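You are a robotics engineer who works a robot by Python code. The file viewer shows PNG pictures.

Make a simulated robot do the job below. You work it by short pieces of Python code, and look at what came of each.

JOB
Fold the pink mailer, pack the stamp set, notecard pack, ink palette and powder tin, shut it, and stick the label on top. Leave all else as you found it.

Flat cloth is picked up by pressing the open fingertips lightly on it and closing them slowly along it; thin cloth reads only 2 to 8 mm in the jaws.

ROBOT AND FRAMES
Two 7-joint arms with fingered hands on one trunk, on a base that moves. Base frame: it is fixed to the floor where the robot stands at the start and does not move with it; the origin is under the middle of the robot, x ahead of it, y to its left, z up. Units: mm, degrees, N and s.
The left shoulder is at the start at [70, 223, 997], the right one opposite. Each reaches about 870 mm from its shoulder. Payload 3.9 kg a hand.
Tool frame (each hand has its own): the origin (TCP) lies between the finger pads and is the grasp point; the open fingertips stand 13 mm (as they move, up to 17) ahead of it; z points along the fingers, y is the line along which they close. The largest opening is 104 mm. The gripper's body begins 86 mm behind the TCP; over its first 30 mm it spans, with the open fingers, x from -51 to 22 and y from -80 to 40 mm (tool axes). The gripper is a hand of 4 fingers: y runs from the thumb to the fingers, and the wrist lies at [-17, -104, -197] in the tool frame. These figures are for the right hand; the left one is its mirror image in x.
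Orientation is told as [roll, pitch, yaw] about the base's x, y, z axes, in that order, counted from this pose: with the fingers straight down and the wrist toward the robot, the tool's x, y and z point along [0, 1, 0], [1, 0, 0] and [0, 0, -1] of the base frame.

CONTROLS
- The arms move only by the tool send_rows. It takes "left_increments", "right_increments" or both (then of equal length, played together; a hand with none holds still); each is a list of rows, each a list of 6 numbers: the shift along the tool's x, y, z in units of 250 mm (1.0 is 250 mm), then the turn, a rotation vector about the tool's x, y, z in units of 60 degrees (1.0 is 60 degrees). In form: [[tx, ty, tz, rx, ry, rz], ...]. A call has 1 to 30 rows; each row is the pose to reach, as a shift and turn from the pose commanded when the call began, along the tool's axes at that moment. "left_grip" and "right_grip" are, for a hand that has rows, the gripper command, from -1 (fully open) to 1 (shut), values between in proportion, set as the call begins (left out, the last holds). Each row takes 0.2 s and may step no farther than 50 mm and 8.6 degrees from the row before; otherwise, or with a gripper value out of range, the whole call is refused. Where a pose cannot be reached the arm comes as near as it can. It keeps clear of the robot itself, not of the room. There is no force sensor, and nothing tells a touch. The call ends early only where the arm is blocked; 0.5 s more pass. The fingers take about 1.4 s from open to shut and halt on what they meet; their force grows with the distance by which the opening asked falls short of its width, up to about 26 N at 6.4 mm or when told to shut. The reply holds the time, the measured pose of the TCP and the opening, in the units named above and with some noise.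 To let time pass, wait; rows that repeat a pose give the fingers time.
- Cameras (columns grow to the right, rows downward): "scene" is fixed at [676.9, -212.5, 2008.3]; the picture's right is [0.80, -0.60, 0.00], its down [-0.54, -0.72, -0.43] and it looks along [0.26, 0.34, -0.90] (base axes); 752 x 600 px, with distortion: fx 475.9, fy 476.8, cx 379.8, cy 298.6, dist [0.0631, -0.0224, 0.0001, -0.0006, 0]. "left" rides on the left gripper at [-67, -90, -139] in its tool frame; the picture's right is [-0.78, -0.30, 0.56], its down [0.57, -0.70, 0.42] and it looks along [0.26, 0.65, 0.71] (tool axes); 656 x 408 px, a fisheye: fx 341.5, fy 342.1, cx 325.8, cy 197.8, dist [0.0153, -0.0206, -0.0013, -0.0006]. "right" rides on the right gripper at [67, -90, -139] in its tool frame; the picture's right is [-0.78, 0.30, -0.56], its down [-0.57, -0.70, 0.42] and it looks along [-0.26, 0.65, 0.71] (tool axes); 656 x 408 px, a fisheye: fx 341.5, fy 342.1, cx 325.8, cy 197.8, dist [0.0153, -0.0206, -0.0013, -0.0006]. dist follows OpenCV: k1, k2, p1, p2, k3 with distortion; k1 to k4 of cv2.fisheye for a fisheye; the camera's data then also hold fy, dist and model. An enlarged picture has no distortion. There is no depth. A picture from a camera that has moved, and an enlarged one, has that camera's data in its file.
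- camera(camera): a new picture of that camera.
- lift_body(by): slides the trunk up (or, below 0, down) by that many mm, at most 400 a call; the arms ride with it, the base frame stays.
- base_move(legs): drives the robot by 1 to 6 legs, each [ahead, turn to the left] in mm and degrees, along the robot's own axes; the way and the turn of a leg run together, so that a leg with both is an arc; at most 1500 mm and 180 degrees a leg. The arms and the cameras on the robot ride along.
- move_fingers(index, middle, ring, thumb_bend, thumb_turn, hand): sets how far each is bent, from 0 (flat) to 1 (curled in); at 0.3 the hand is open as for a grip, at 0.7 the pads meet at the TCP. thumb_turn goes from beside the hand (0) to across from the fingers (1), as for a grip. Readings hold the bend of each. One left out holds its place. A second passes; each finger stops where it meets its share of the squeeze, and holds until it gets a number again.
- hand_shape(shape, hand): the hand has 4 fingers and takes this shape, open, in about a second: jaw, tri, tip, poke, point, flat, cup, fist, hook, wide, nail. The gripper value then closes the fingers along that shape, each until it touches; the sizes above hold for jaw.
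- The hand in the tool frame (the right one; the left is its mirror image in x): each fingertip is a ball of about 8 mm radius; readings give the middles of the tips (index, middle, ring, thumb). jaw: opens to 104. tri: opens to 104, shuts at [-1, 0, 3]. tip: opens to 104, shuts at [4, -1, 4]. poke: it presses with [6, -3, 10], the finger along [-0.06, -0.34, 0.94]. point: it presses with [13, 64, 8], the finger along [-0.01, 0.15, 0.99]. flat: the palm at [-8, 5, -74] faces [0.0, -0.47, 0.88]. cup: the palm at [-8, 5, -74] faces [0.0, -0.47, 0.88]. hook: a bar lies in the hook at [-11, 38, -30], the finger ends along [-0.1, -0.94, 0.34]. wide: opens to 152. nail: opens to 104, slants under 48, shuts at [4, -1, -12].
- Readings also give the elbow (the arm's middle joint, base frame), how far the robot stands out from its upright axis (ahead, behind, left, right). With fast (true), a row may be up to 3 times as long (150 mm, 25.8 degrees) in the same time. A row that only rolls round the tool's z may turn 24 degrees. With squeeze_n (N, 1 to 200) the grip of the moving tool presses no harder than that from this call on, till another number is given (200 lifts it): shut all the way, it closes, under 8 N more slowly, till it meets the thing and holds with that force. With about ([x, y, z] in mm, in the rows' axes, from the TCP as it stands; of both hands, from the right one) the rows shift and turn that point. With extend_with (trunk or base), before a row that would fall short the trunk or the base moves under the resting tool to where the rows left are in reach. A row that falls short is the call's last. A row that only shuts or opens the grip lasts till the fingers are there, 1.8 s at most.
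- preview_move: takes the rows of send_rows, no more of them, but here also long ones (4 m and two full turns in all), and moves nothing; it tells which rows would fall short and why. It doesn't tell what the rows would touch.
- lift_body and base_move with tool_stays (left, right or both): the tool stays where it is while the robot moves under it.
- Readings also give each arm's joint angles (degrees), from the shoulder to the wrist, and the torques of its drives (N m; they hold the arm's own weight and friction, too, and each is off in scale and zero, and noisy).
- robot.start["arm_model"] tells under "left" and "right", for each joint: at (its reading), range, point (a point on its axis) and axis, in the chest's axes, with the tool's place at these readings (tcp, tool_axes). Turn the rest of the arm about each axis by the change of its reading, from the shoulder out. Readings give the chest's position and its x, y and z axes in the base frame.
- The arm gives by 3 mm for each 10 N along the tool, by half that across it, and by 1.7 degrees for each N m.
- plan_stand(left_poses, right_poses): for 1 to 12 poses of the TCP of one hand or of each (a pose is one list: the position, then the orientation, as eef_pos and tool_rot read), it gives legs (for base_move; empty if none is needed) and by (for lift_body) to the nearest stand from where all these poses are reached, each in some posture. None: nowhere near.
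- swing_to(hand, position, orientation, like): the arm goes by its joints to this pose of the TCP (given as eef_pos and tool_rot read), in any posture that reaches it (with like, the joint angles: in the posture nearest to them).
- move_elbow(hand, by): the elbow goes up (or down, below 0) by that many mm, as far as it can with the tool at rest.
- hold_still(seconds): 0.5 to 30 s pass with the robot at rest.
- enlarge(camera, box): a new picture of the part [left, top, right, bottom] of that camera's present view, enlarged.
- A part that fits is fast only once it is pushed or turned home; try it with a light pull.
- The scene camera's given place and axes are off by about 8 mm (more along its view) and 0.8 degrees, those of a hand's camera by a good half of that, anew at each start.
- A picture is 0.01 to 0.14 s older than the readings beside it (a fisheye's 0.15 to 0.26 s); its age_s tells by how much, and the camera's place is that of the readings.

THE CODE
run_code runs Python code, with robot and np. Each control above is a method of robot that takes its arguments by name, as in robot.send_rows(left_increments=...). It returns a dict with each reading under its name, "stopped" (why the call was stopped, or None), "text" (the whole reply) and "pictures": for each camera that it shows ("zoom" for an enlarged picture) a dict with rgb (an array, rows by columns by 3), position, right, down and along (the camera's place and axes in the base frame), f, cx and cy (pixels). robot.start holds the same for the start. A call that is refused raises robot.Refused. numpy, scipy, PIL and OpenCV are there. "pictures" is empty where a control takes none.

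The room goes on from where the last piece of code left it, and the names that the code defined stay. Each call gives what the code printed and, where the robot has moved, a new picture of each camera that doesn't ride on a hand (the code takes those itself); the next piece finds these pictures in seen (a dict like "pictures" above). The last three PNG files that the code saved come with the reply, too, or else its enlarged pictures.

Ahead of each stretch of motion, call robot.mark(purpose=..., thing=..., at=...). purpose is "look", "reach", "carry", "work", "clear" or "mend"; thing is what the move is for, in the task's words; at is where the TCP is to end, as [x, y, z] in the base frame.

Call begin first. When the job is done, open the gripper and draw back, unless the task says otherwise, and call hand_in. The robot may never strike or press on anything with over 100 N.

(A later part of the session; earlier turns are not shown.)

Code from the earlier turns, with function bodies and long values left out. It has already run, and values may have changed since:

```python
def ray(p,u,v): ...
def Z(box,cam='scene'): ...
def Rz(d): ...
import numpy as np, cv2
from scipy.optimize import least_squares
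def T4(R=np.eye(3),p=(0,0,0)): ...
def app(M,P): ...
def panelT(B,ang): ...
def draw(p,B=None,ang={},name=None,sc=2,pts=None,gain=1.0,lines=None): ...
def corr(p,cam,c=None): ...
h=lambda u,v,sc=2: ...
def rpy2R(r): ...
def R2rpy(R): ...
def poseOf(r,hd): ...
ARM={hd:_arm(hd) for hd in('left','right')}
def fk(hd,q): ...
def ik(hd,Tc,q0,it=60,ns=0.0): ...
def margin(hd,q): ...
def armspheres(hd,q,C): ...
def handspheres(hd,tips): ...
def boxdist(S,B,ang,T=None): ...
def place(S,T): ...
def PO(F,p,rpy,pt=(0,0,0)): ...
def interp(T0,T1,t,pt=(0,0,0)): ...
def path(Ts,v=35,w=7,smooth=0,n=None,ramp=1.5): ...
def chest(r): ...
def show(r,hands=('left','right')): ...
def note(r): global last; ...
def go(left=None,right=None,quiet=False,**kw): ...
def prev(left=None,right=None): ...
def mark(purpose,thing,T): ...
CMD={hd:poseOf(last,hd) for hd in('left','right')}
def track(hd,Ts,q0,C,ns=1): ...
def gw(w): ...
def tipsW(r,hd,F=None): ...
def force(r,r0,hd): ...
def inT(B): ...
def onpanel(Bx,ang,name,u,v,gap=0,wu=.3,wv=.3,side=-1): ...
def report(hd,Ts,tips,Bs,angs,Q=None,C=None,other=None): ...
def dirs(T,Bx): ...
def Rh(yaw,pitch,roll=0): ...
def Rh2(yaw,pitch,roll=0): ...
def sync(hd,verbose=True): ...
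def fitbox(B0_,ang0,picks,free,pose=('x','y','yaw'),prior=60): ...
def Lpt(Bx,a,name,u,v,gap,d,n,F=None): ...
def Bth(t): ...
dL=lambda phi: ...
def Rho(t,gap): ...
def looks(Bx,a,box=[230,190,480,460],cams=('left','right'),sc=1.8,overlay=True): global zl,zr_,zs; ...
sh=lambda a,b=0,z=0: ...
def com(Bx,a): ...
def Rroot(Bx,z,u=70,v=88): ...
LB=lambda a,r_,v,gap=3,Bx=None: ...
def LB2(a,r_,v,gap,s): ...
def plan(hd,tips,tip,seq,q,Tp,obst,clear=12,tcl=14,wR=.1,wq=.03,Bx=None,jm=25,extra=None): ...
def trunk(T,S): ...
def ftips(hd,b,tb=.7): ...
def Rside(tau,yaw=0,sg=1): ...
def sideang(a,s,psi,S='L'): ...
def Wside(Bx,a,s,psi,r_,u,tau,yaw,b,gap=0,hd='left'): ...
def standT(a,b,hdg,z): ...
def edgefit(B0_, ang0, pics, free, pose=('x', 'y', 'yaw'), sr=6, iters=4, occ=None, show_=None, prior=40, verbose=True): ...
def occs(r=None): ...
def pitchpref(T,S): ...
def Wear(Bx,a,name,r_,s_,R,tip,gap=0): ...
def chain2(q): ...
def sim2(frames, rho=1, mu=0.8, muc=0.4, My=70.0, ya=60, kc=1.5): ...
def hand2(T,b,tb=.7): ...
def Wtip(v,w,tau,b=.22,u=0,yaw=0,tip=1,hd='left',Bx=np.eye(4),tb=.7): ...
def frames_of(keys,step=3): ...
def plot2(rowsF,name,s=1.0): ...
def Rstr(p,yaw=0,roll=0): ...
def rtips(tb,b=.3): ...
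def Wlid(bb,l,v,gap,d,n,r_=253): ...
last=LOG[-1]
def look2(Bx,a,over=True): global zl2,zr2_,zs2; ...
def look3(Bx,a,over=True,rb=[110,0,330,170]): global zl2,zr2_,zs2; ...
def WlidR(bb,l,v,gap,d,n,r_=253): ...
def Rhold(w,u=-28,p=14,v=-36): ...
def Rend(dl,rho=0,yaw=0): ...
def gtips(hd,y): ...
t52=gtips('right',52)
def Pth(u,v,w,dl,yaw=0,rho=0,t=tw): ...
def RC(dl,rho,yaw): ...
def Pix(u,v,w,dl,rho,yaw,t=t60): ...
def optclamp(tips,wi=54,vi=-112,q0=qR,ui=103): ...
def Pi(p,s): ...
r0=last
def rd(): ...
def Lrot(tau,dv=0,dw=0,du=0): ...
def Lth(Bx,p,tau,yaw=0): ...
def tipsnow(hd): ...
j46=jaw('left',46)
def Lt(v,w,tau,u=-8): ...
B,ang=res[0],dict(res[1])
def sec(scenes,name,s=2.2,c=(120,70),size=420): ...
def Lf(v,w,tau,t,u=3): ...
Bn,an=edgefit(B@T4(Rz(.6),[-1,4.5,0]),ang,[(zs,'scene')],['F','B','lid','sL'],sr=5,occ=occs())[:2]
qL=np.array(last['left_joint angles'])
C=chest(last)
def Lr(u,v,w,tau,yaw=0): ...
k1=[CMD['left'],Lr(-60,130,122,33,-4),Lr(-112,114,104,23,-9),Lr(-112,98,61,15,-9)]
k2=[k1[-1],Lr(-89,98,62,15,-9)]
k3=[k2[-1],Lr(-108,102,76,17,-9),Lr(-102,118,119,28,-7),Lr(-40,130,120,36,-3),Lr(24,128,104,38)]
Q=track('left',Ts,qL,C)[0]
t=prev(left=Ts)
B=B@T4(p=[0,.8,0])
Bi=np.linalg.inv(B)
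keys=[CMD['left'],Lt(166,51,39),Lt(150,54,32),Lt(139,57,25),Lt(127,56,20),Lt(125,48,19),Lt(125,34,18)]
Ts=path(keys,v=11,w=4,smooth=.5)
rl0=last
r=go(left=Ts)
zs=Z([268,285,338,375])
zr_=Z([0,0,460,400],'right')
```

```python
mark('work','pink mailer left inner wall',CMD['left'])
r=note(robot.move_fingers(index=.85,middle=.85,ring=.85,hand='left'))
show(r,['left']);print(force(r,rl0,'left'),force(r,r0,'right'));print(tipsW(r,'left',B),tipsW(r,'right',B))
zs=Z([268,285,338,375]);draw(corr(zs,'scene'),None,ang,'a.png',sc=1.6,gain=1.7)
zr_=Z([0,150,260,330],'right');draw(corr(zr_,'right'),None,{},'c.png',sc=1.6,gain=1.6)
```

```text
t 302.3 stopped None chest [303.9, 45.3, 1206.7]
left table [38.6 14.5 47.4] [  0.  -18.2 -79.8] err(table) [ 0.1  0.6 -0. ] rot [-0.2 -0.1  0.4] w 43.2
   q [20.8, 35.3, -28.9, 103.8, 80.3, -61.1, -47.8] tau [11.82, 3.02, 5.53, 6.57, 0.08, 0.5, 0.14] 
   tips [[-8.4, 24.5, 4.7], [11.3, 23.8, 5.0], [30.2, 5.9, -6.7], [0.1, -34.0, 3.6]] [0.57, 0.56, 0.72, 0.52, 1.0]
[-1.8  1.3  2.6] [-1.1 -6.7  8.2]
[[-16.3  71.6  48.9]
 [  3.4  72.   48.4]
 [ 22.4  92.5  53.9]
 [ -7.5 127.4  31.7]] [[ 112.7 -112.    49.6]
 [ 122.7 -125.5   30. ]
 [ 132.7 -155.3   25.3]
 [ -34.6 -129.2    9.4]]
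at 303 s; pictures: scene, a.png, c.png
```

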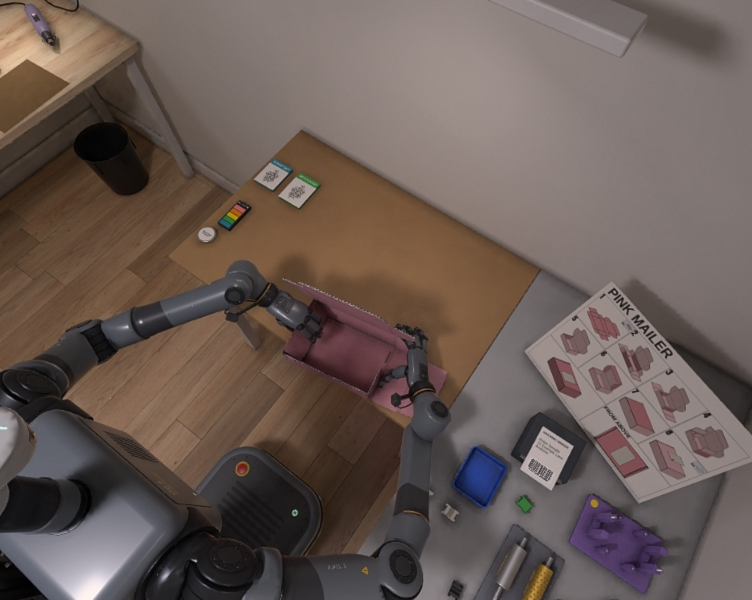

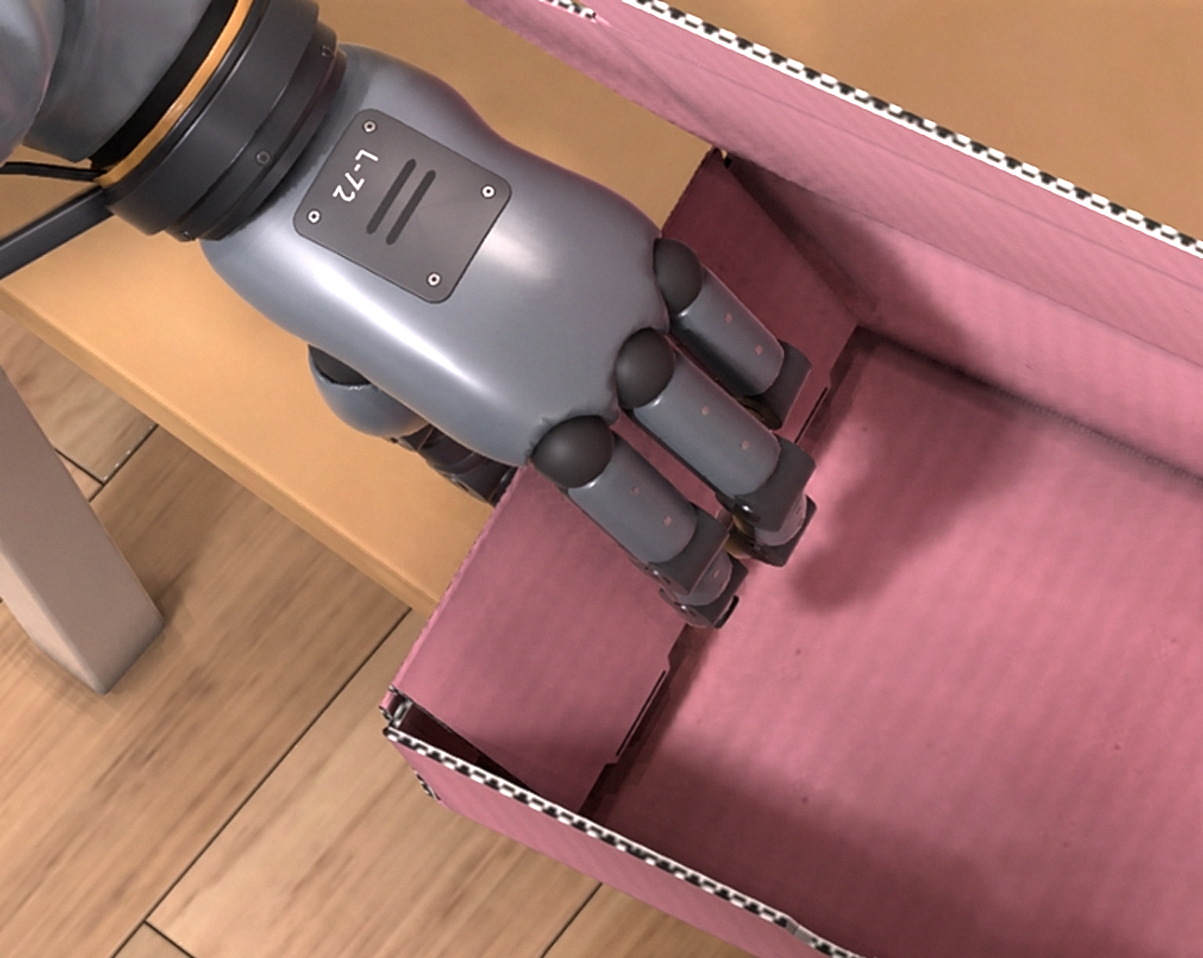

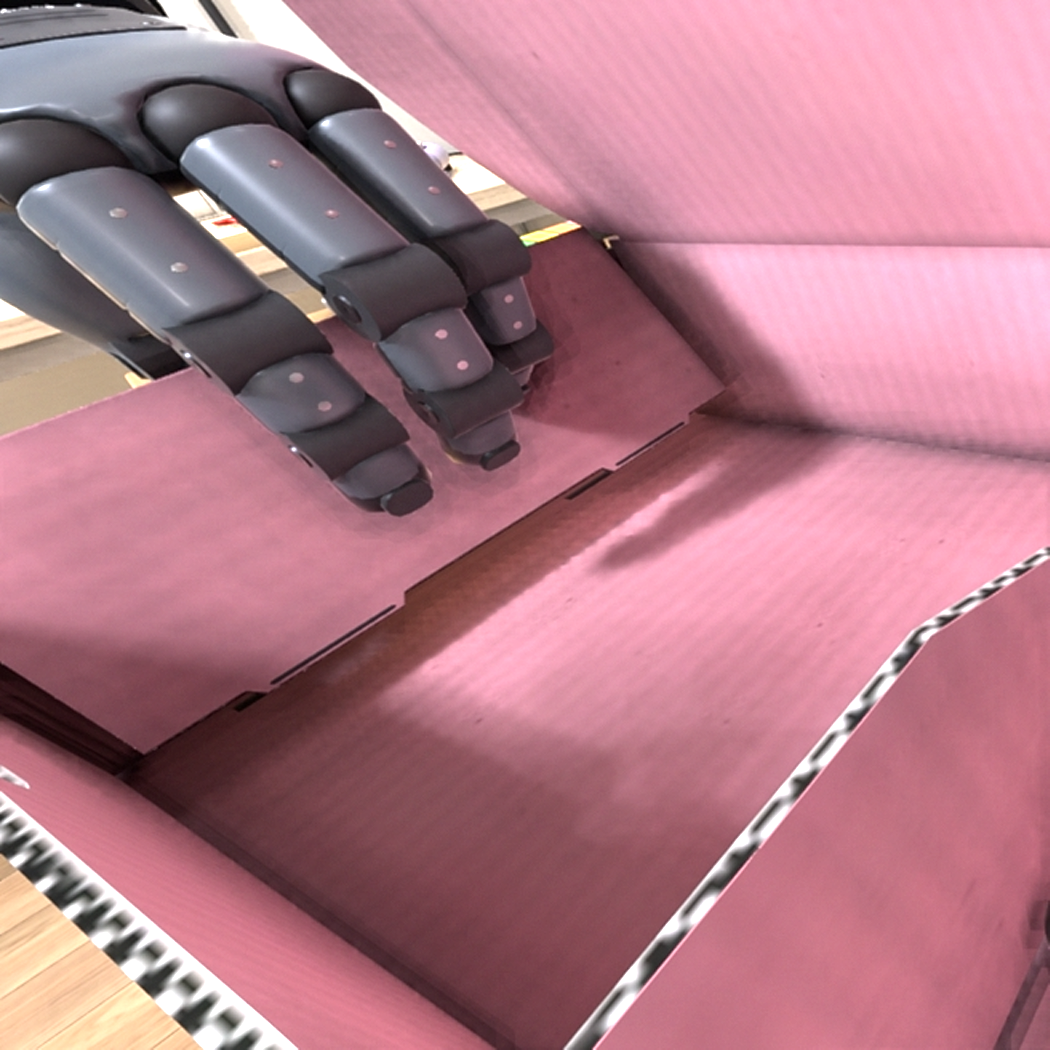

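```python
print((Bi@CMD['left'])[:3,3],last['left_shape'])
T1=PO(B,[-8,106,38],Rside(15));T2=PO(B,[-8,112,34],Rside(12));T3=PO(B,[-8,115,31],Rside(10))
r=go(left=[T1,T2,T3,T3],left_grip=1,squeeze_n=14)
show(r,['right']);print(force(r,rl0,'left'),force(r,r0,'right'));print(tipsW(r,'left',B),tipsW(r,'right',B));print(r['text'][:400])
zs=Z([268,285,338,375]);draw(corr(zs,'scene'),None,ang,'a.png',sc=1.6,gain=1.7)
zr_=Z([0,150,260,330],'right');draw(corr(zr_,'right'),None,{},'c.png',sc=1.6,gain=1.6)
```

```text
[-8.  95.7 45.7] fingers
t 303.9 stopped None chest [304.0, 45.1, 1206.7]
left table [34.8 31.6 33.4] [ -0.1 -10.6 -79.4] err(table) [-0.1 -1.3  0.7] rot [-0.6 -0.1 -0. ] w 19.3
   q [22.4, 37.2, -31.9, 104.3, 75.0, -63.5, -43.1] tau [11.67, 5.86, 6.45, 6.2, -0.74, 0.09, 0.02] 
   tips [[-8.3, 13.5, 2.8], [10.8, 13.2, 3.1], [31.3, 15.0, -0.4], [0.2, -16.7, -0.1]] [0.67, 0.66, 0.66, 0.6, 1.0]
t 303.9 stopped None chest [304.0, 45.1, 1206.7]
right table [ 133.1 -185.1   21.1] [ 48.6 -14.2  11.5] err(table) [0.1 0.6 1.5] rot [0.3 0.1 0.5] w 139.5
   q [31.9, 53.5, -64.2, 72.5, -1.0, 25.3, 107.4] tau [13.8, 10.01, 8.66, 1.36, -0.26, 0.01, -0.26] 
   tips [[14.2, 69.7, -3.0], [-11.6, 76.8, -0.2], [-36.7, 82.8, -17.2], [2.1, -83.8, -12.5]] [0.21, 0.2, 0.12, 0.0, 0.95]
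[-1.9 -3.7  1.7] [-0.7 -4.3  6.6]
[[-16.7  99.9  31.4]
 [  2.4 100.2  31.1]
 [ 22.9  99.   34.8]
 [ -8.2 130.1  28.7]] [[ 113.1 -109.1   48.7]
 [ 125.4 -123.9   29.9]
 [ 133.5 -153.1   24.1]
 [ -34.8 -126.6    8.4]]
t: 303.9
left_eef_pos: [785.3, 261.0, 833.4]
left_tool_rot: [-0.1, -10.6, -62.5]
left_gripper_width: 19.3
left_shape: jaw
left_bend: [0.67, 0.66, 0.66, 0.6, 1.0]
left_fingertips: [[-8.3, 13.5, 2.8], [10.8, 13.2, 3.1], [31.3, 15.0, -0.4], [0.2, -16.7, -0.1]]
left_joint angles: [22.4, 37.2, -31.9, 104.3, 75.0, -63.5, -43.1]
left_joint torques: [11.67, 5.86, 6.45, 6.2, -0.74, 0.09, 0.02]
left_elbow:
at 304 s; pictures: scene, a.png, c.png
```

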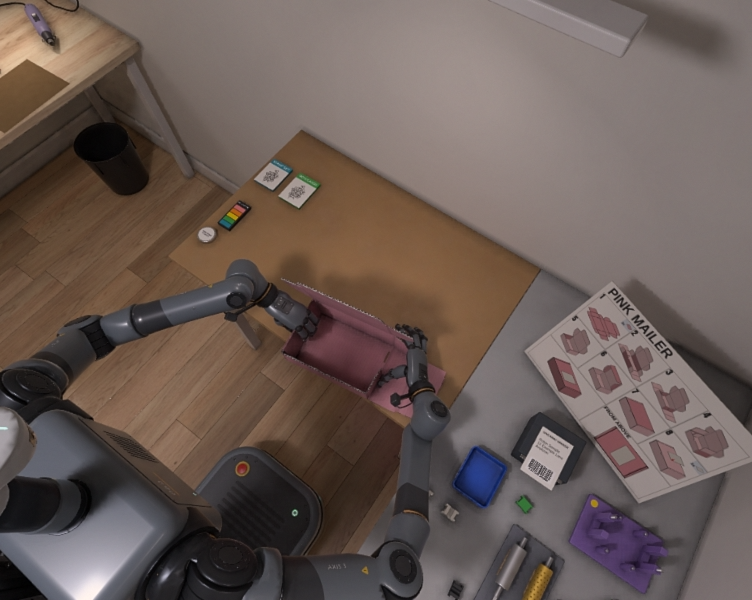

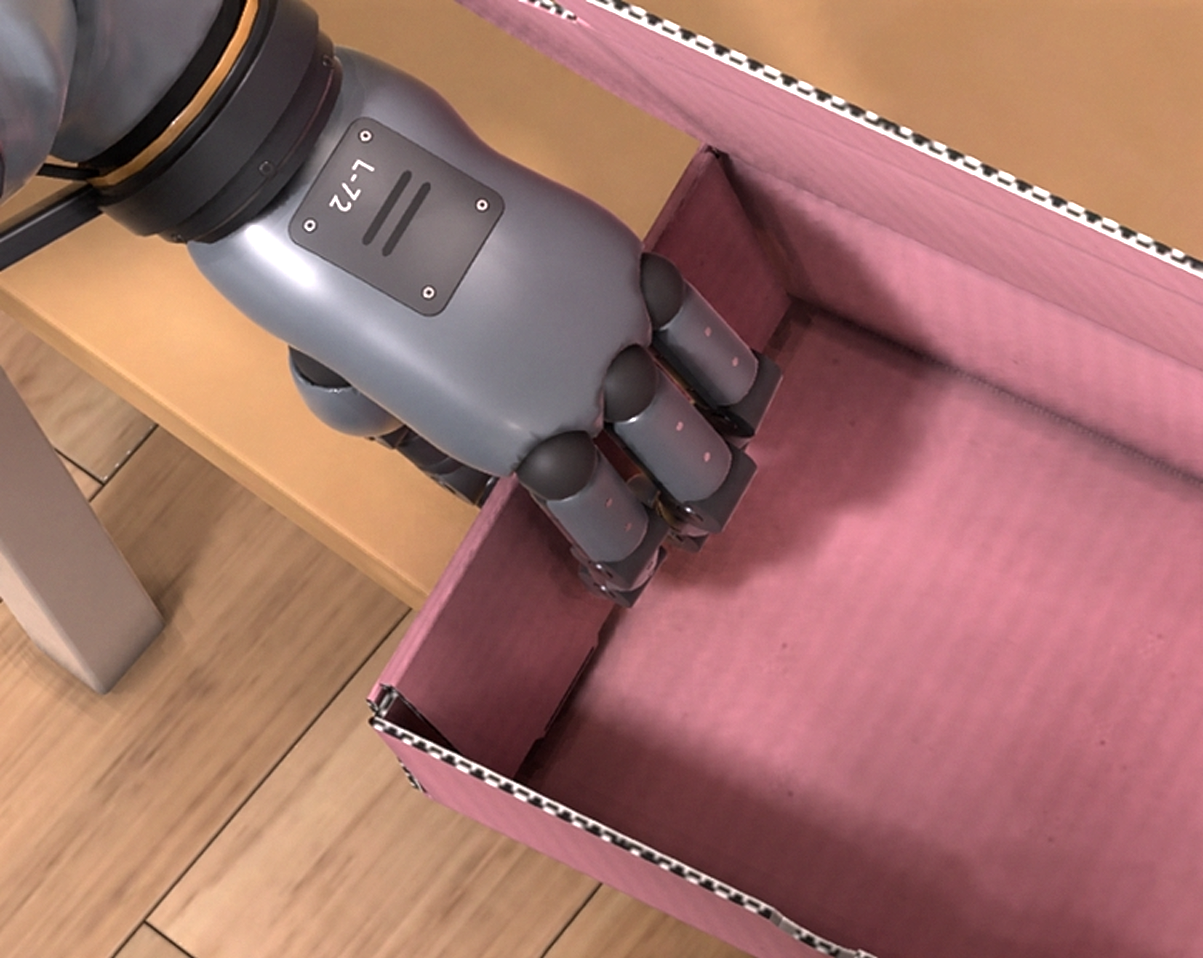

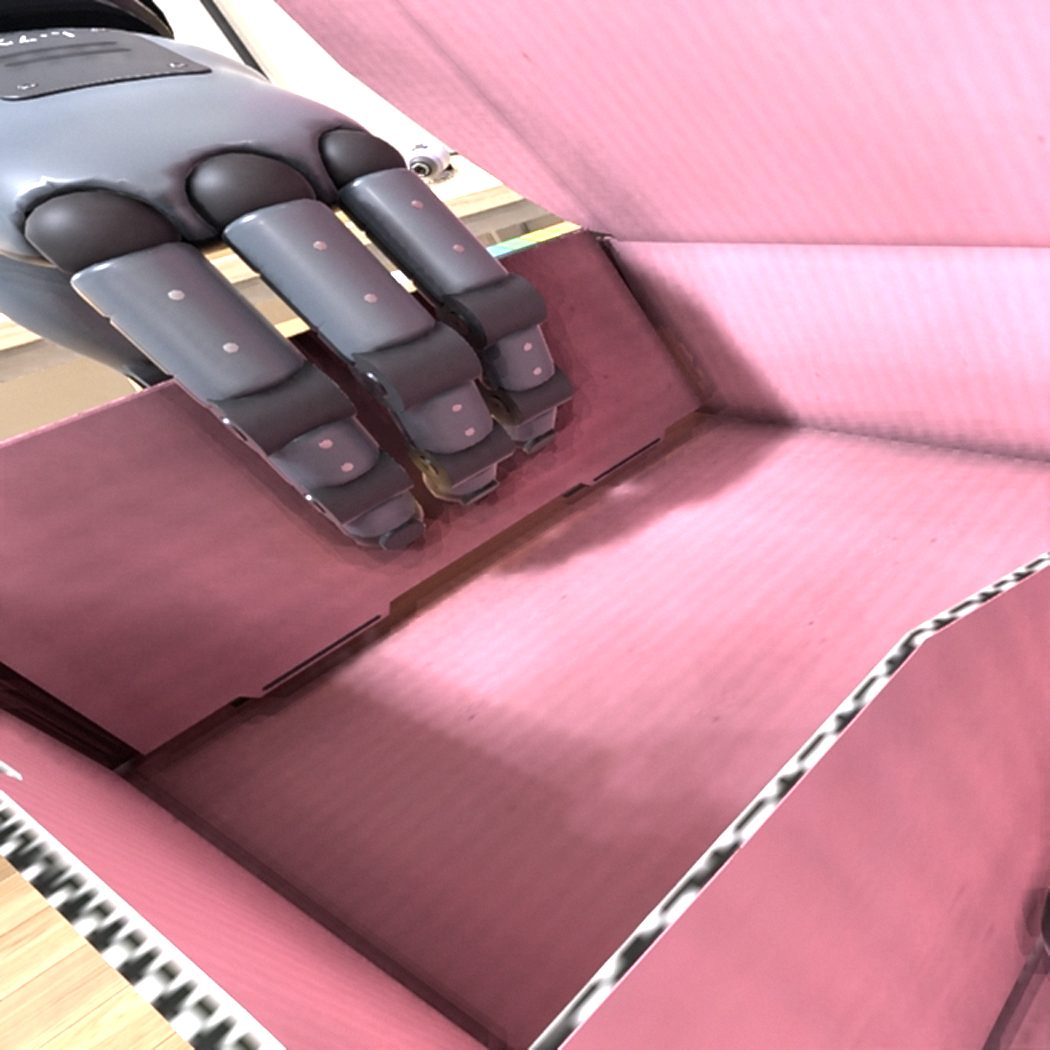

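```python
T1=PO(B,[-8,116,29],Rside(7));T2=PO(B,[-8,117,26],Rside(4))
r=go(left=[T1,T2,T2],left_grip=1,squeeze_n=200)
show(r,['right']);print(force(r,rl0,'left'),force(r,r0,'right'));print(tipsW(r,'left',B),tipsW(r,'right',B));print([k for k in r])
zs=Z([268,285,338,375]);draw(corr(zs,'scene'),None,ang,'a.png',sc=1.6,gain=1.7)
zr_=Z([0,150,260,330],'right');draw(corr(zr_,'right'),None,{},'c.png',sc=1.6,gain=1.6)
```

```text
t 305.1 stopped None chest [303.2, 46.2, 1207.1]
left table [34.2 35.3 31.7] [  0.2  -4.  -79.5] err(table) [-0.4  0.4  4. ] rot [-0.   0.2  0.1] w 9.6
   q [25.3, 37.5, -35.3, 104.4, 69.9, -66.5, -37.8] tau [11.33, 4.2, 5.55, 4.81, -0.62, 0.49, -0.07] 
   tips [[-6.6, 8.4, 3.6], [10.5, 8.8, 2.9], [30.1, 10.6, -0.9], [-0.3, -12.1, 0.7]] [0.7, 0.7, 0.69, 0.63, 1.0]
t 305.1 stopped None chest [303.2, 46.2, 1207.1]
right table [ 132.7 -185.    21.1] [ 48.8 -14.3  11.5] err(table) [-0.3  0.7  1.5] rot [0.3 0.3 0.4] w 138.5
   q [31.9, 53.4, -64.2, 72.4, -1.0, 25.4, 107.4] tau [14.78, 10.68, 8.0, 1.85, -0.33, 0.16, -0.22] 
   tips [[13.2, 68.6, -1.8], [-11.6, 76.8, -0.2], [-36.7, 82.8, -17.2], [1.7, -83.3, -12.4]] [0.23, 0.2, 0.12, 0.0, 0.95]
[-4.7 -0.4  6.1] [ 0.5 -4.3  6.4]
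[[-14.9 108.9  27. ]
 [  2.2 108.5  27.8]
 [ 21.8 107.   31.7]
 [ -8.6 129.5  28.5]] [[ 112.  -108.7   47.1]
 [ 125.  -123.6   30. ]
 [ 133.2 -152.8   24.1]
 [ -34.6 -126.6    8. ]]
['stopped', 'text', 't', 'left_eef_pos', 'left_tool_rot', 'left_gripper_width', 'left_shape', 'left_bend', 'left_fingertips', 'left_joint angles', 'left_joint torques', 'left_elbow', 'right_eef_pos', 'right_tool_rot', 'right_gripper_width', 'right_shape', 'right_bend', 'right_fingertips', 'right_joint angles', 'right_joint torques', 'right_elbow', "left joints allow a turn about the tool's z of", 'trunk travel left (down, up)', 'robot x, y, heading', 'stands out', 'chest position', 'chest axes', 'pictures']
at 305 s; pictures: scene, a.png, c.png
```

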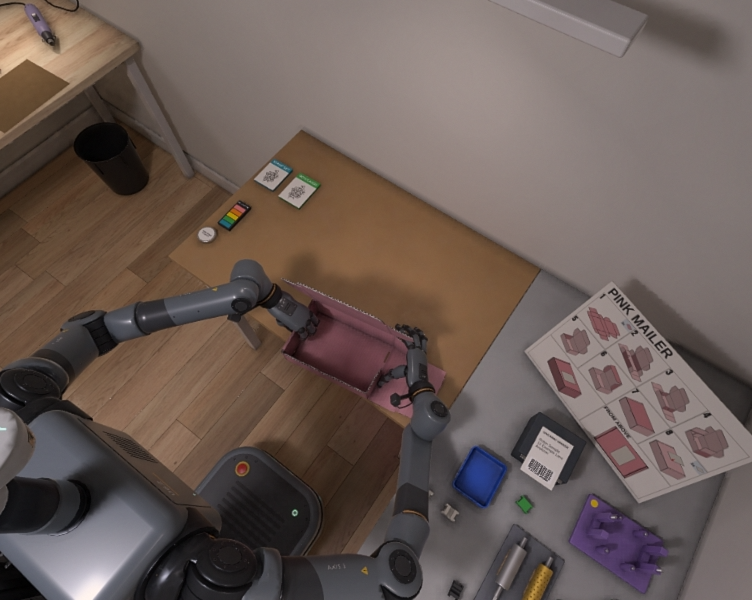

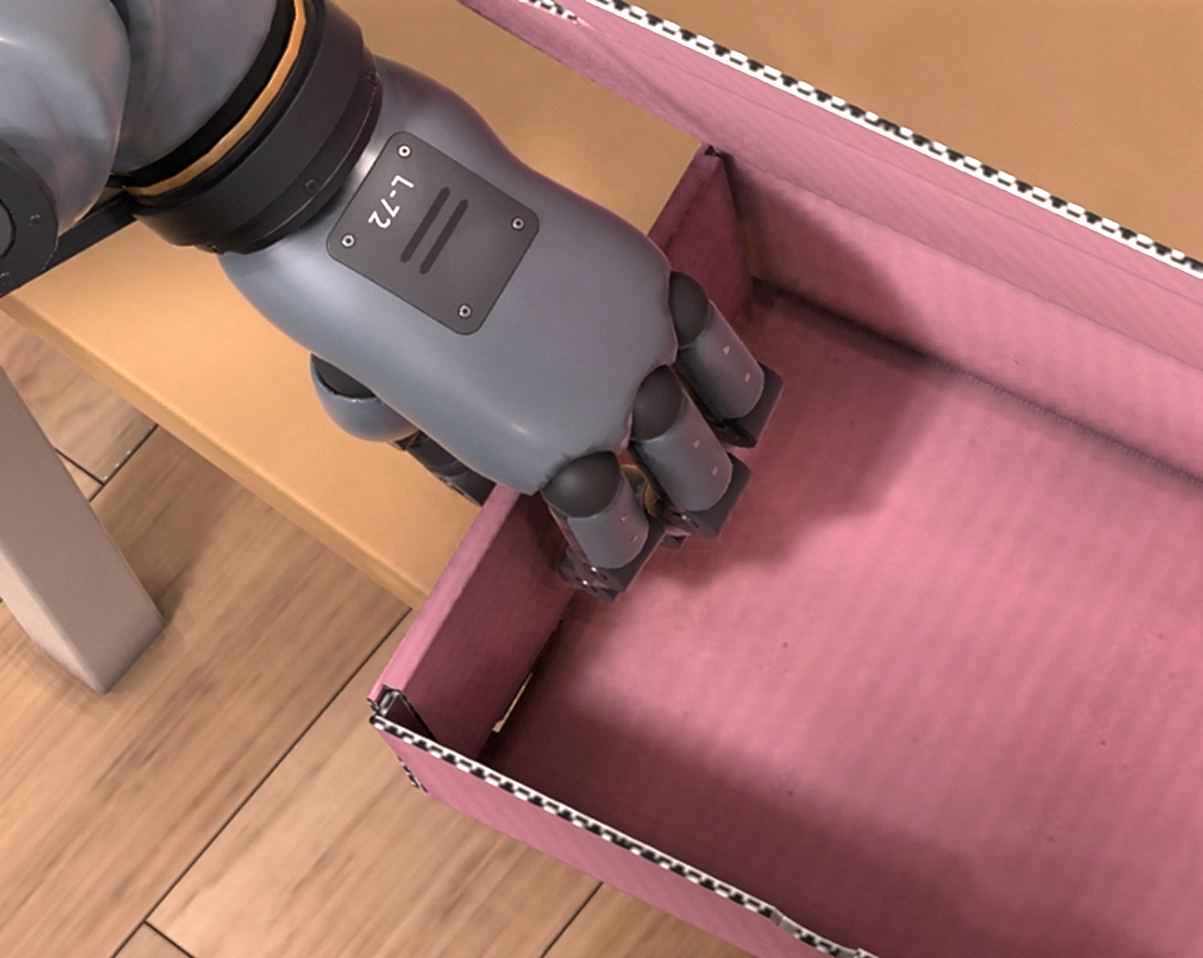

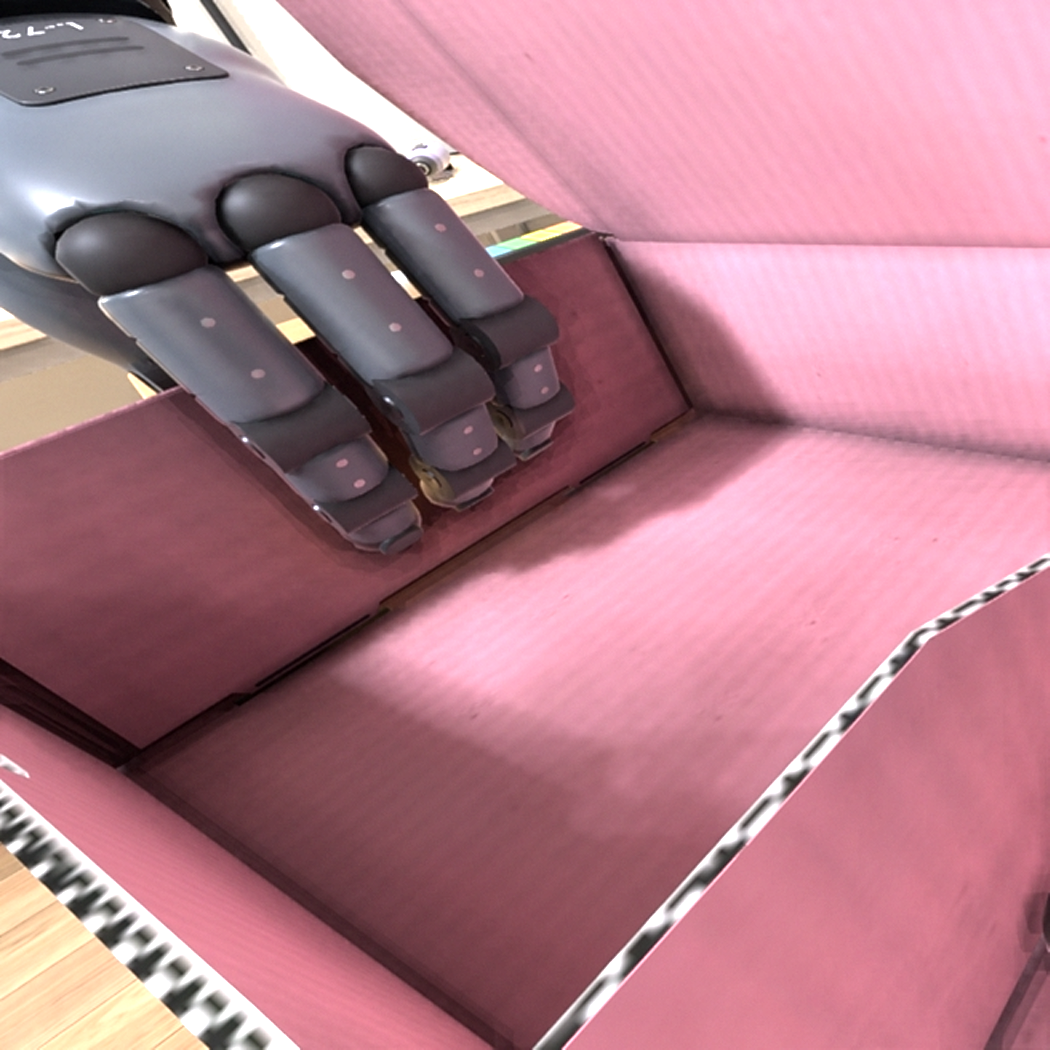

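```python
print(r['text'][-900:])
zs=Z([280,335,312,367]);draw(corr(zs,'scene'),None,ang,'a.png',sc=1.6,gain=1.9)
zr_=Z([55,255,145,315],'right');draw(corr(zr_,'right'),None,{},'c.png',sc=1.6,gain=2)
zl=Z([300,60,500,260],'left');draw(corr(zl,'left'),None,{},'b.png',sc=1.6,gain=1.4)
```

```text
[25.3, 37.5, -35.3, 104.4, 69.9, -66.5, -37.8]
left_joint torques: [11.33, 4.2, 5.55, 4.81, -0.62, 0.49, -0.07]
left_elbow: [404.1, 471.4, 1002.9]
right_eef_pos: [942.1, 82.4, 821.1]
right_tool_rot: [48.8, -14.3, 28.4]
right_gripper_width: 138.5
right_shape: fingers
right_bend: [0.23, 0.2, 0.12, 0.0, 0.95]
right_fingertips: [[13.2, 68.6, -1.8], [-11.6, 76.8, -0.2], [-36.7, 82.8, -17.2], [1.7, -83.3, -12.4]]
right_joint angles: [31.9, 53.4, -64.2, 72.4, -1.0, 25.4, 107.4]
right_joint torques: [14.78, 10.68, 8.0, 1.85, -0.33, 0.16, -0.22]
right_elbow: [644.6, -292.4, 1058.5]
left joints allow a turn about the tool's z of: [160.0, -130.0]
trunk travel left (down, up): [-660.0, 280.0]
robot x, y, heading: [302.8, 46.7, 17.0]
stands out: [721.0, 242.0, 453.0, 494.0]
chest position: [303.2, 46.2, 1207.1]
chest axes: [[0.9557, 0.2943, 0.0011], [-0.2943, 0.9557, 0.0002], [-0.001, -0.0005, 1.0]]
at 305 s; pictures: a.png, c.png, b.png
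```

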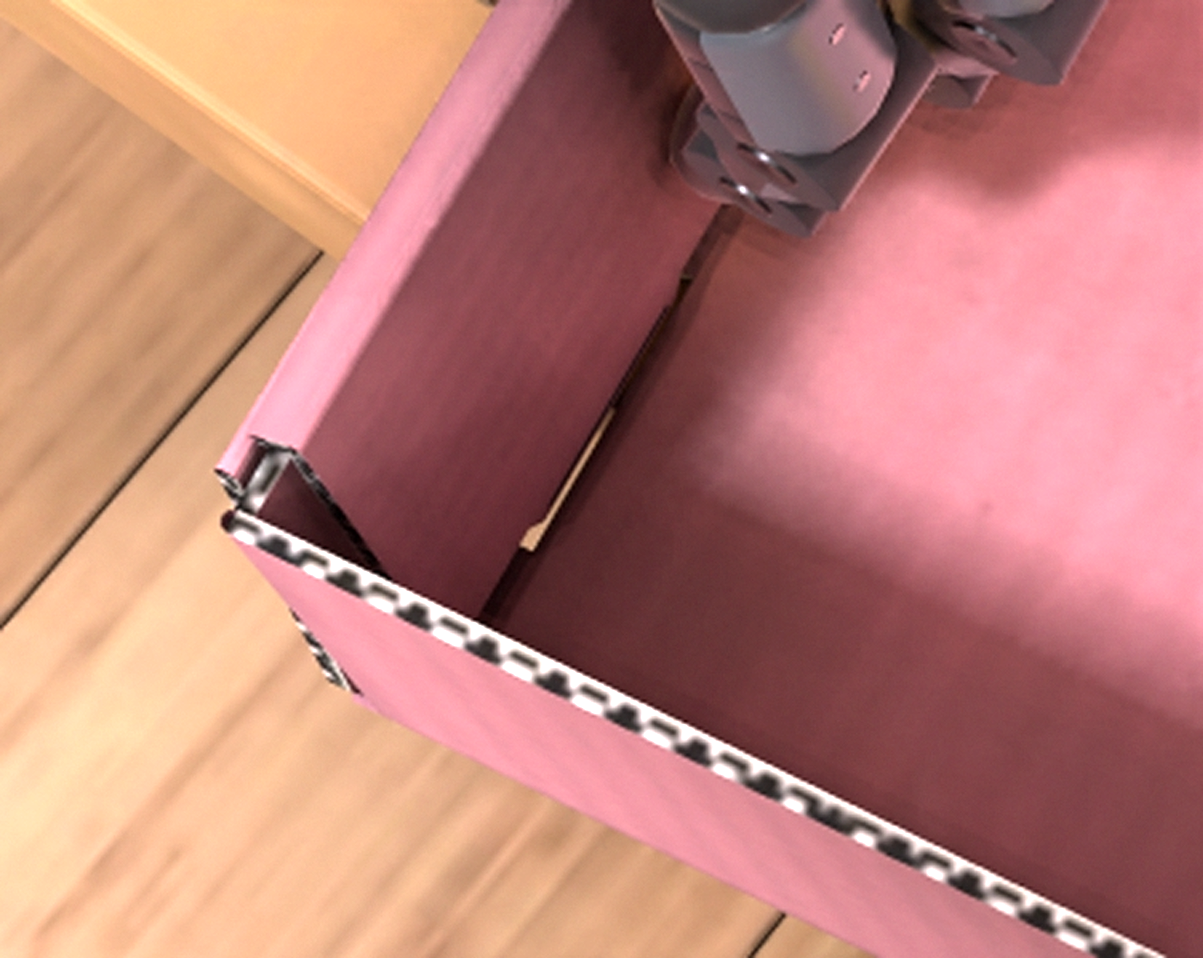

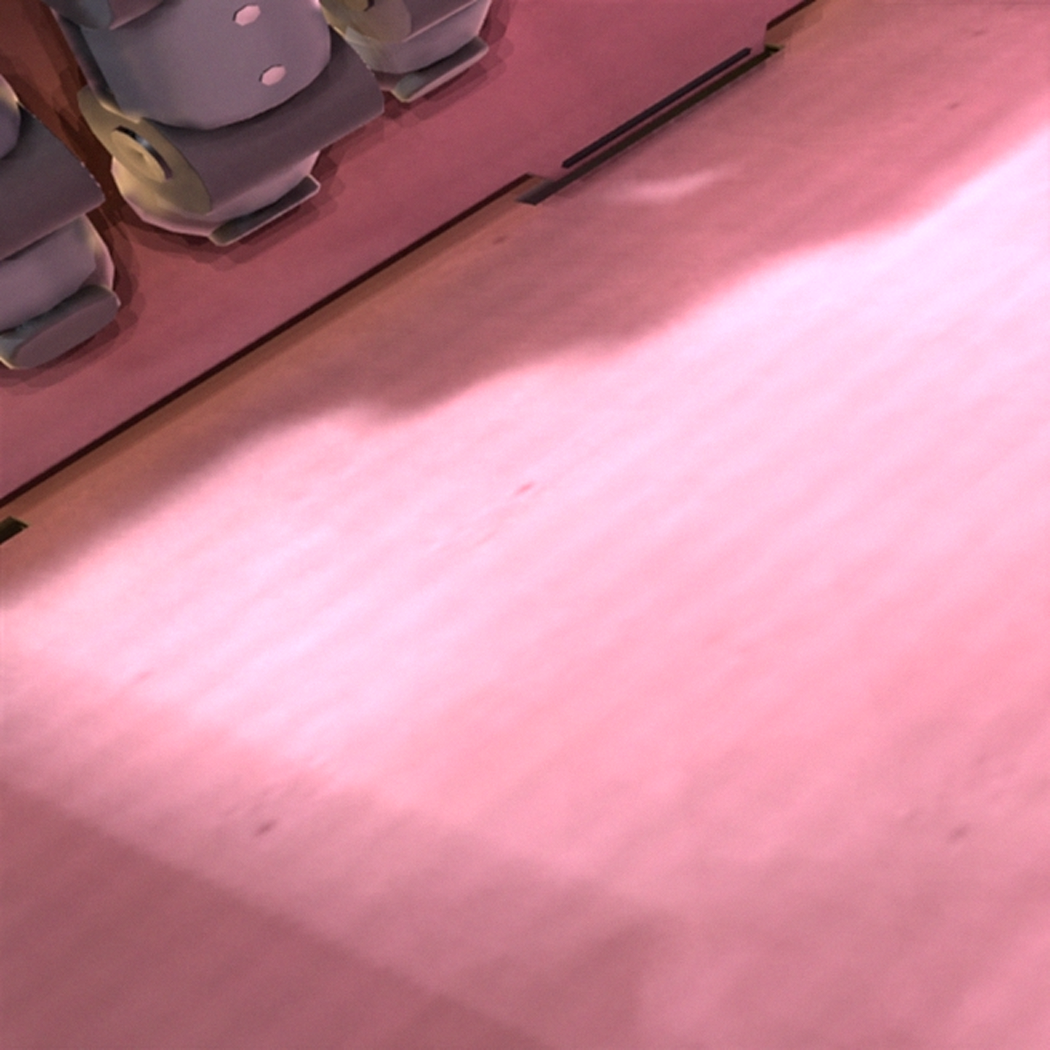

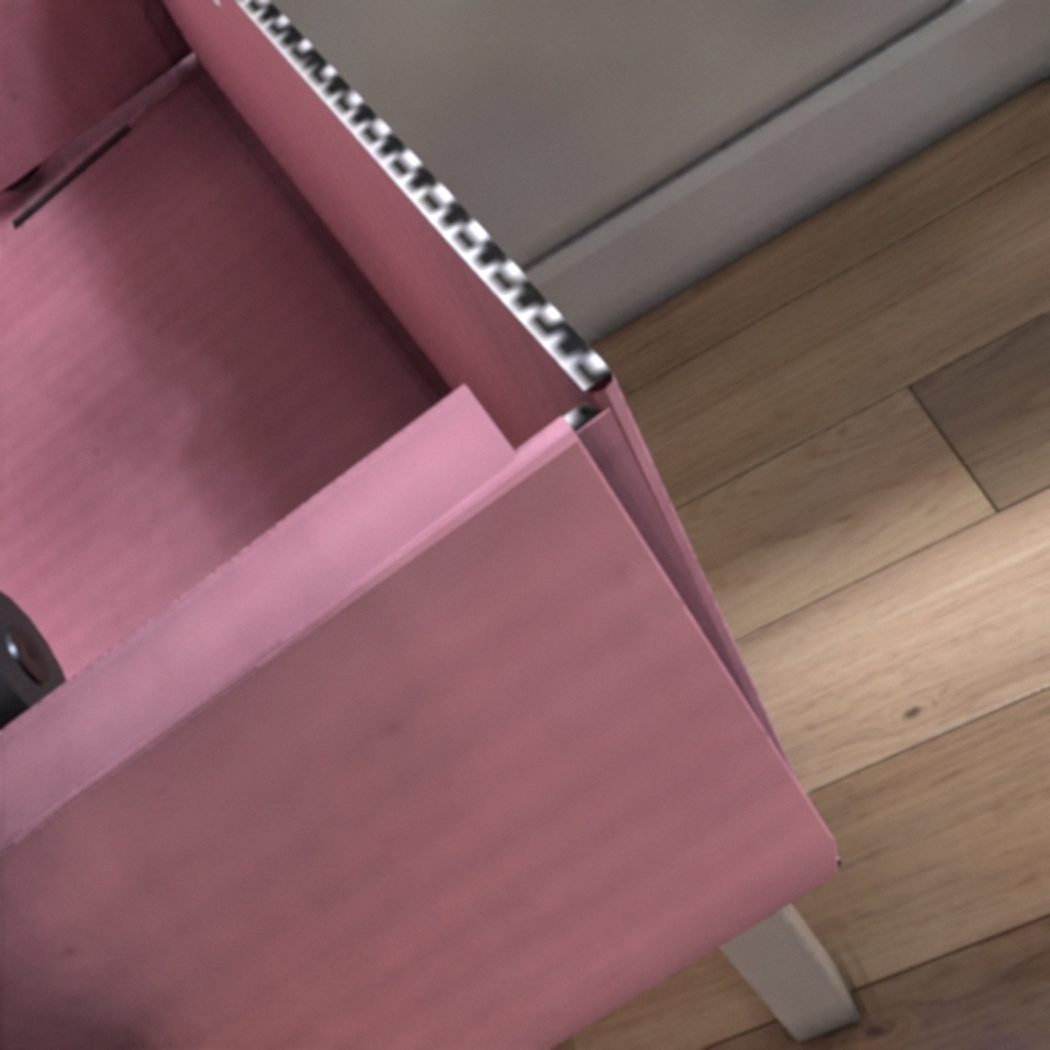

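```python
cs,cl,cr=corr(zs,'scene'),corr(zl,'left'),corr(zr_,'right')
def rayB(p,x,y,sc):
    u,v=h(x,y,sc);d=ray(p,u,v)
    if isinstance(d,tuple): d=d[1]
    return app(Bi,np.array(p['position'],float)),Bi[:3,:3]@np.array(d)
def onu(p,x,y,sc,u0):
    o,d=rayB(p,x,y,sc);return o+d*(u0-o[0])/d[0]
def onv(p,x,y,sc,v0):
    o,d=rayB(p,x,y,sc);return o+d*(v0-o[1])/d[1]
def onw(p,x,y,sc,w0):
    o,d=rayB(p,x,y,sc);return o+d*(w0-o[2])/d[2]
print('left cam, plane u=-76',onu(cl,466,385,1.6,-76),onu(cl,515,449,1.6,-76),'u=-80',onu(cl,566,420,1.6,-80),onu(cl,576,440,1.6,-80),onu(cl,835,850,1.6,-80))
print('scene slot',onw(cs,531,551,1.6,0),onw(cs,693,279,1.6,0))
a_=onw(cr,533,205,1.6,0);b_=onw(cr,783,48,1.6,0);print('right cam slot near edge',a_,b_)
for dv in (2,3.5,4.5): print(dv,'tab',onv(cr,553,180,1.6,a_[1]+dv),onv(cr,763,50,1.6,b_[1]+dv),'edge',onv(cr,530,175,1.6,a_[1]+dv),onv(cr,767,22,1.6,b_[1]+dv))
```

```text
left cam, plane u=-76 [-76.  130.8  90.1] [-76.  135.7  87.7] u=-80 [-80.  131.2  82.6] [-80.  129.8  79.2] [-80.  129.9  13.1]
scene slot [-59.1 116.2   0. ] [-26.3 115.8   0. ]
right cam slot near edge [ 25.7 119.2   0. ] [ 58.4 118.6   0. ]
2 tab [ 29.6 121.2   0.4] [ 57.1 120.6   0.3] edge [ 27.9 121.2   2.5] [ 59.3 120.6   3.4]
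3.5 tab [ 30.1 122.7  -0.3] [ 57.8 122.1  -0.3] edge [ 28.5 122.7   1.9] [ 60.  122.1   2.7]
4.5 tab [ 30.5 123.7  -0.7] [ 58.2 123.1  -0.8] edge [ 28.8 123.7   1.4] [ 60.4 123.1   2.2]
at 305 s; pictures: none, as the robot has not moved
```

```python
B=B@T4(p=[0,3,0]);Bi=np.linalg.inv(B);ang.update(sL=90,rL=64,iL=116,F=85,B=88,lid=15,eFR=88,eBR=-8)
C=chest(last);Ci=np.linalg.inv(C);qR=np.array(last['right_joint angles'])
tr_=np.array(last['right_fingertips']);SL=occs()[0] if isinstance(occs(),(list,tuple)) else occs()
SLh=np.vstack([place(handspheres('left',np.array(last['left_fingertips'])),poseOf(last,'left')),armspheres('left',np.array(last['left_joint angles']),C)])
Rc=(Bi@CMD['right'])[:3,:3]
def RI(s): return interp(T4(Rc),T4(Rend(30)),s)[:3,:3]
k1=[CMD['right'],PO(B,[116,-140,62],RI(.4),tr_[0]),PO(B,[114,-168,58],RI(1),tr_[0])]
P52=lambda u,v,w,R=None:PO(B,[u,v,w],Rend(30) if R is None else R,t52[0])
Ts1=path(k1,v=28,w=6,smooth=.5)
Q1=track('right',Ts1,qR,C)[0];report('right',Ts1,tr_,B,ang,Q1,C)
print(app(Bi@k1[-1],t52))
tpk=np.array([[6.5,0,2.5],[-11,0,-35],[-30,0,-40],[0,-28,-25]]);HSp=handspheres('right',tpk);dpk=np.array([-.06,-.34,.94])
def optpoke(hd,tgt,q0,obst,dpref,HSp=HSp,dpk=dpk,wd=25):
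    lo,hi=ARM[hd]['rng'].T;T_=panelT(B,ang)
    def res(q,rep=False):
        T=C@fk(hd,q)[0];S=np.vstack([place(HSp,T),armspheres(hd,q,C)[3:]]);p=app(Bi,S[0,:3]);d=(Bi@T)[:3,:3]@dpk
        do=(np.linalg.norm(S[:,None,:3]-obst[None,:,:3],axis=2)-S[:,None,3]-obst[None,:,3]).min(1)
        D=boxdist(S,B,ang,T_);db=np.min([D[n] for n in D],0);db[[0,10]]=50
        if rep: return p.round(0),d.round(2),round(do.min()),round(db.min())
        return np.concatenate([p-tgt,(d-dpref)*wd,np.minimum(do-22,0)*.7,np.minimum(db-8,0),np.minimum(np.minimum(q-lo,hi-q)-28,0)*.3,(q-q0)*.04])
    s=least_squares(res,q0,bounds=(lo,hi),x_scale=10.,max_nfev=80);return s.x,C@fk(hd,s.x)[0],s.cost,res(s.x,True)
qp,Tp,c,rp=optpoke('right',np.array([-52,116,84]),Q1[-1],SLh,np.array([.15,.15,-.97]));print(qp.round(0),c,rp);print((Bi@Tp).round(2))
```

```text
0 eBR:-6#12 sR:5#3 eFR:8#3 | table 6#3 jm 63 [ 33.  54. -65.  71.  -1.  27. 109.] 
1 eBR:5#7 fR:22#6 sR:24#3 | table 25#2 jm 56 [ 37.  56. -70.  69.   1.  31. 116.] 
2 eBR:9#8 fR:35#8 sR:35#3 | table 23#2 jm 50 [ 40.  57. -73.  66.   2.  36. 122.] 
3 eBR:11#9 iR:40#19 sR:43#3 | table 18#2 jm 45 [ 42.  57. -77.  62.   2.  41. 127.] 
4 eBR:11#9 iR:39#19 sR:45#3 | table 16#2 jm 43 [ 43.  57. -78.  61.   3.  43. 129.] 
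[[  97.4 -163.9   53.4]
 [  97.4 -175.1   34.1]
 [  97.4 -190.2   16. ]
 [  -6.6 -171.9   45. ]]
[ 19.  45. -55. 104. -50.  13.  59.] 143.62333834133346 (array([-59., 114.,  89.]), array([ 0.6,  0.1, -0.8]), 15, 7)
[[ -0.8   0.1   0.6 -55. ]
 [  0.4   0.8   0.4 110.1]
 [ -0.5   0.6  -0.7  94.1]
 [  0.    0.    0.    1. ]]
at 305 s; pictures: none, as the robot has not moved
```

```python
SLb=SLh.copy();SLb[:,:3]=app(Bi,SLh[:,:3]);print('left hand min u',[(i,(SLb[i,0]-SLb[i,3]).round(0),SLb[i,1:3].round(0).tolist()) for i in np.argsort(SLb[:52,0]-SLb[:52,3])[:8]])
def optpoke(hd,tgt,q0,obst,dpref,HSp=HSp,dpk=dpk,wd=20,cl=16,qref=None):
    lo,hi=ARM[hd]['rng'].T;T_=panelT(B,ang);qref=q0 if qref is None else qref
    def res(q,rep=False):
        T=C@fk(hd,q)[0];S=np.vstack([place(HSp,T),armspheres(hd,q,C)[3:]]);p=app(Bi,S[0,:3]);d=(Bi@T)[:3,:3]@dpk
        do=(np.linalg.norm(S[:,None,:3]-obst[None,:,:3],axis=2)-S[:,None,3]-obst[None,:,3]).min(1)
        D=boxdist(S,B,ang,T_);db=np.min([D[n] for n in D],0);db[[0,10]]=50
        if rep: return p.round(0),d.round(2),round(do.min()),round(db.min())
        return np.concatenate([(p-tgt)*2,(d-dpref)*wd,np.minimum(do-cl,0)*.7,np.minimum(db-6,0),np.minimum(np.minimum(q-lo,hi-q)-25,0)*.3,(q-qref)*.03])
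    s=least_squares(res,q0,bounds=(lo,hi),x_scale=10.,max_nfev=80);return s.x,C@fk(hd,s.x)[0],s.cost,res(s.x,True)
for yaw in (0,25,50):
    R=Rz(yaw)@rpy2R([0,-35,0]);T=PO(B,[-60,116,85],R,tpk[0]);q0,e=ik('right',Ci@T,Q1[-1],ns=1)
    qp,Tp,c,rp=optpoke('right',np.array([-60,116,85]),q0,SLh,np.array([.2,.0,-.97]),qref=Q1[-1]);print(yaw,round(e),qp.round(0),round(c),rp,R2rpy((Bi@Tp)[:3,:3]))
```

```text
left hand min u [(np.int64(50), np.float64(-103.0), [225.0, 170.0]), (np.int64(51), np.float64(-58.0), [205.0, 174.0]), (np.int64(49), np.float64(-38.0), [211.0, 196.0]), (np.int64(32), np.float64(-34.0), [162.0, 139.0]), (np.int64(4), np.float64(-34.0), [92.0, 105.0]), (np.int64(33), np.float64(-33.0), [148.0, 132.0]), (np.int64(48), np.float64(-33.0), [193.0, 174.0]), (np.int64(34), np.float64(-32.0), [133.0, 125.0])]
0 0 [ 32.  28. -83. 111. -37. -87. 102.] 11 (array([-60., 116.,  85.]), array([ 0.2,  0. , -1. ]), 15, 16) [  8.8 -33.2 -16.4]
25 0 [ 18.  22. -72. 109. -47. -79.  91.] 11 (array([-60., 116.,  85.]), array([ 0.2,  0. , -1. ]), 15, 16) [  8.7 -33.2 -16.7]
50 0 [ 20.  22. -73. 109. -45. -81.  92.] 11 (array([-60., 116.,  85.]), array([ 0.2,  0. , -1. ]), 15, 16) [  8.6 -33.1 -16.9]
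at 305 s; pictures: none, as the robot has not moved
```

```python
qp,Tp,c,rp=optpoke('right',np.array([-60,116,85]),np.array([32,28,-83,111,-37,-87,102.]),SLh,np.array([.2,.0,-.97]),qref=Q1[-1])
Rp=(Bi@Tp)[:3,:3]
k1=[CMD['right'],PO(B,[116,-140,62],RI(.4),tr_[0]),PO(B,[114,-168,60],RI(1),tr_[0])]
Ts1=path(k1,v=30,w=7,smooth=.5)
RJ=lambda s:interp(T4(Rend(30)),T4(Rp),s)[:3,:3]
k2=[k1[-1],P52(85,-166,55),P52(54,-156,54),P52(53,-95,54)]
k3=[k2[-1],P52(50,-106,80),P52(26,-98,118,RJ(.1)),P52(10,-70,150,RJ(.25))]
Ts2=path(k2,v=22,smooth=.8)+path(k3,v=32,w=7,smooth=.6)
Q2=track('right',Ts2,Q1[-1],C)[0]
a2=dict(ang);a2.update(eBR=110,eFR=110)
for T,q in zip(Ts2,Q2):
    S=place(handspheres('right',t52),T);D=boxdist(S,B,a2);print(app(Bi@T,t52)[[0,2,3]].round(0).tolist(),{n:round(D[n].min()) for n in('fR','lid','B','F','sR','base')},round(margin('right',q)))
mark('work','pink mailer right ears',Ts2[-1])
r=go(right=Ts1,quiet=True)
r=go(right=Ts2,right_grip=-.16)
print(tipsW(r,'left',B),r['left_gripper_width'])
ang.update(eBR=85,eFR=85)
looks(B,ang,cams=('right',))
```

```text
[[92.0, -165.0, 55.0], [92.0, -191.0, 18.0], [-12.0, -173.0, 47.0]] {'fR': 36, 'lid': 50, 'B': 40, 'F': 80, 'sR': 13, 'base': 59} 43
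[[74.0, -162.0, 55.0], [74.0, -188.0, 17.0], [-30.0, -170.0, 46.0]] {'fR': 32, 'lid': 47, 'B': 36, 'F': 65, 'sR': 9, 'base': 56} 44
[[59.0, -153.0, 54.0], [59.0, -180.0, 17.0], [-45.0, -161.0, 46.0]] {'fR': 32, 'lid': 43, 'B': 33, 'F': 49, 'sR': 9, 'base': 48} 46
[[54.0, -137.0, 54.0], [54.0, -163.0, 17.0], [-50.0, -145.0, 46.0]] {'fR': 26, 'lid': 33, 'B': 24, 'F': 33, 'sR': 9, 'base': 36} 46
[[53.0, -119.0, 54.0], [53.0, -145.0, 17.0], [-51.0, -127.0, 46.0]] {'fR': 20, 'lid': 25, 'B': 18, 'F': 24, 'sR': 9, 'base': 22} 46
[[53.0, -101.0, 54.0], [53.0, -127.0, 17.0], [-51.0, -109.0, 46.0]] {'fR': 18, 'lid': 19, 'B': 8, 'F': 23, 'sR': 9, 'base': 10} 46
[[53.0, -95.0, 54.0], [53.0, -121.0, 17.0], [-51.0, -103.0, 46.0]] {'fR': 18, 'lid': 18, 'B': 6, 'F': 23, 'sR': 9, 'base': 9} 46
[[52.0, -98.0, 62.0], [52.0, -124.0, 24.0], [-52.0, -106.0, 53.0]] {'fR': 17, 'lid': 18, 'B': 8, 'F': 22, 'sR': 16, 'base': 17} 46
[[46.0, -104.0, 85.0], [46.0, -130.0, 48.0], [-58.0, -111.0, 76.0]] {'fR': 10, 'lid': 20, 'B': 17, 'F': 18, 'sR': 40, 'base': 41} 44
[[33.0, -100.0, 107.0], [33.0, -129.0, 71.0], [-71.0, -105.0, 96.0]] {'fR': 16, 'lid': 25, 'B': 36, 'F': 19, 'sR': 63, 'base': 64} 44
[[22.0, -90.0, 126.0], [22.0, -121.0, 93.0], [-82.0, -92.0, 113.0]] {'fR': 24, 'lid': 28, 'B': 54, 'F': 32, 'sR': 85, 'base': 85} 37
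[[13.0, -75.0, 144.0], [13.0, -109.0, 113.0], [-90.0, -74.0, 127.0]] {'fR': 31, 'lid': 32, 'B': 71, 'F': 47, 'sR': 106, 'base': 105} 28
[[10.0, -70.0, 150.0], [10.0, -104.0, 120.0], [-93.0, -68.0, 131.0]] {'fR': 33, 'lid': 33, 'B': 77, 'F': 52, 'sR': 113, 'base': 112} 26
t 310.2 stopped None chest [303.5, 46.5, 1207.0]
right table [  35.8 -156.4  141.1] [47.  -6.7  3.6] err(table) [0.2 0.3 1. ] rot [-0.2  0.1  0.2] w 88.4
   q [29.0, 81.2, -62.9, 118.4, -4.3, -3.3, 127.4] tau [13.8, 10.39, 11.56, 1.96, -0.24, 0.2, -0.04] 
   tips [[11.5, 51.8, 4.3], [-11.3, 50.4, 4.3], [-34.0, 52.2, 0.0], [0.3, -53.2, 3.3]] [0.36, 0.36, 0.36, 0.36, 0.98]
[[-15.  107.2  26.1]
 [  1.8 105.7  26.8]
 [ 21.7 105.1  30.1]
 [ -8.9 126.8  27.5]] 8.3
at 310 s; pictures: scene, a.png, c.png
```

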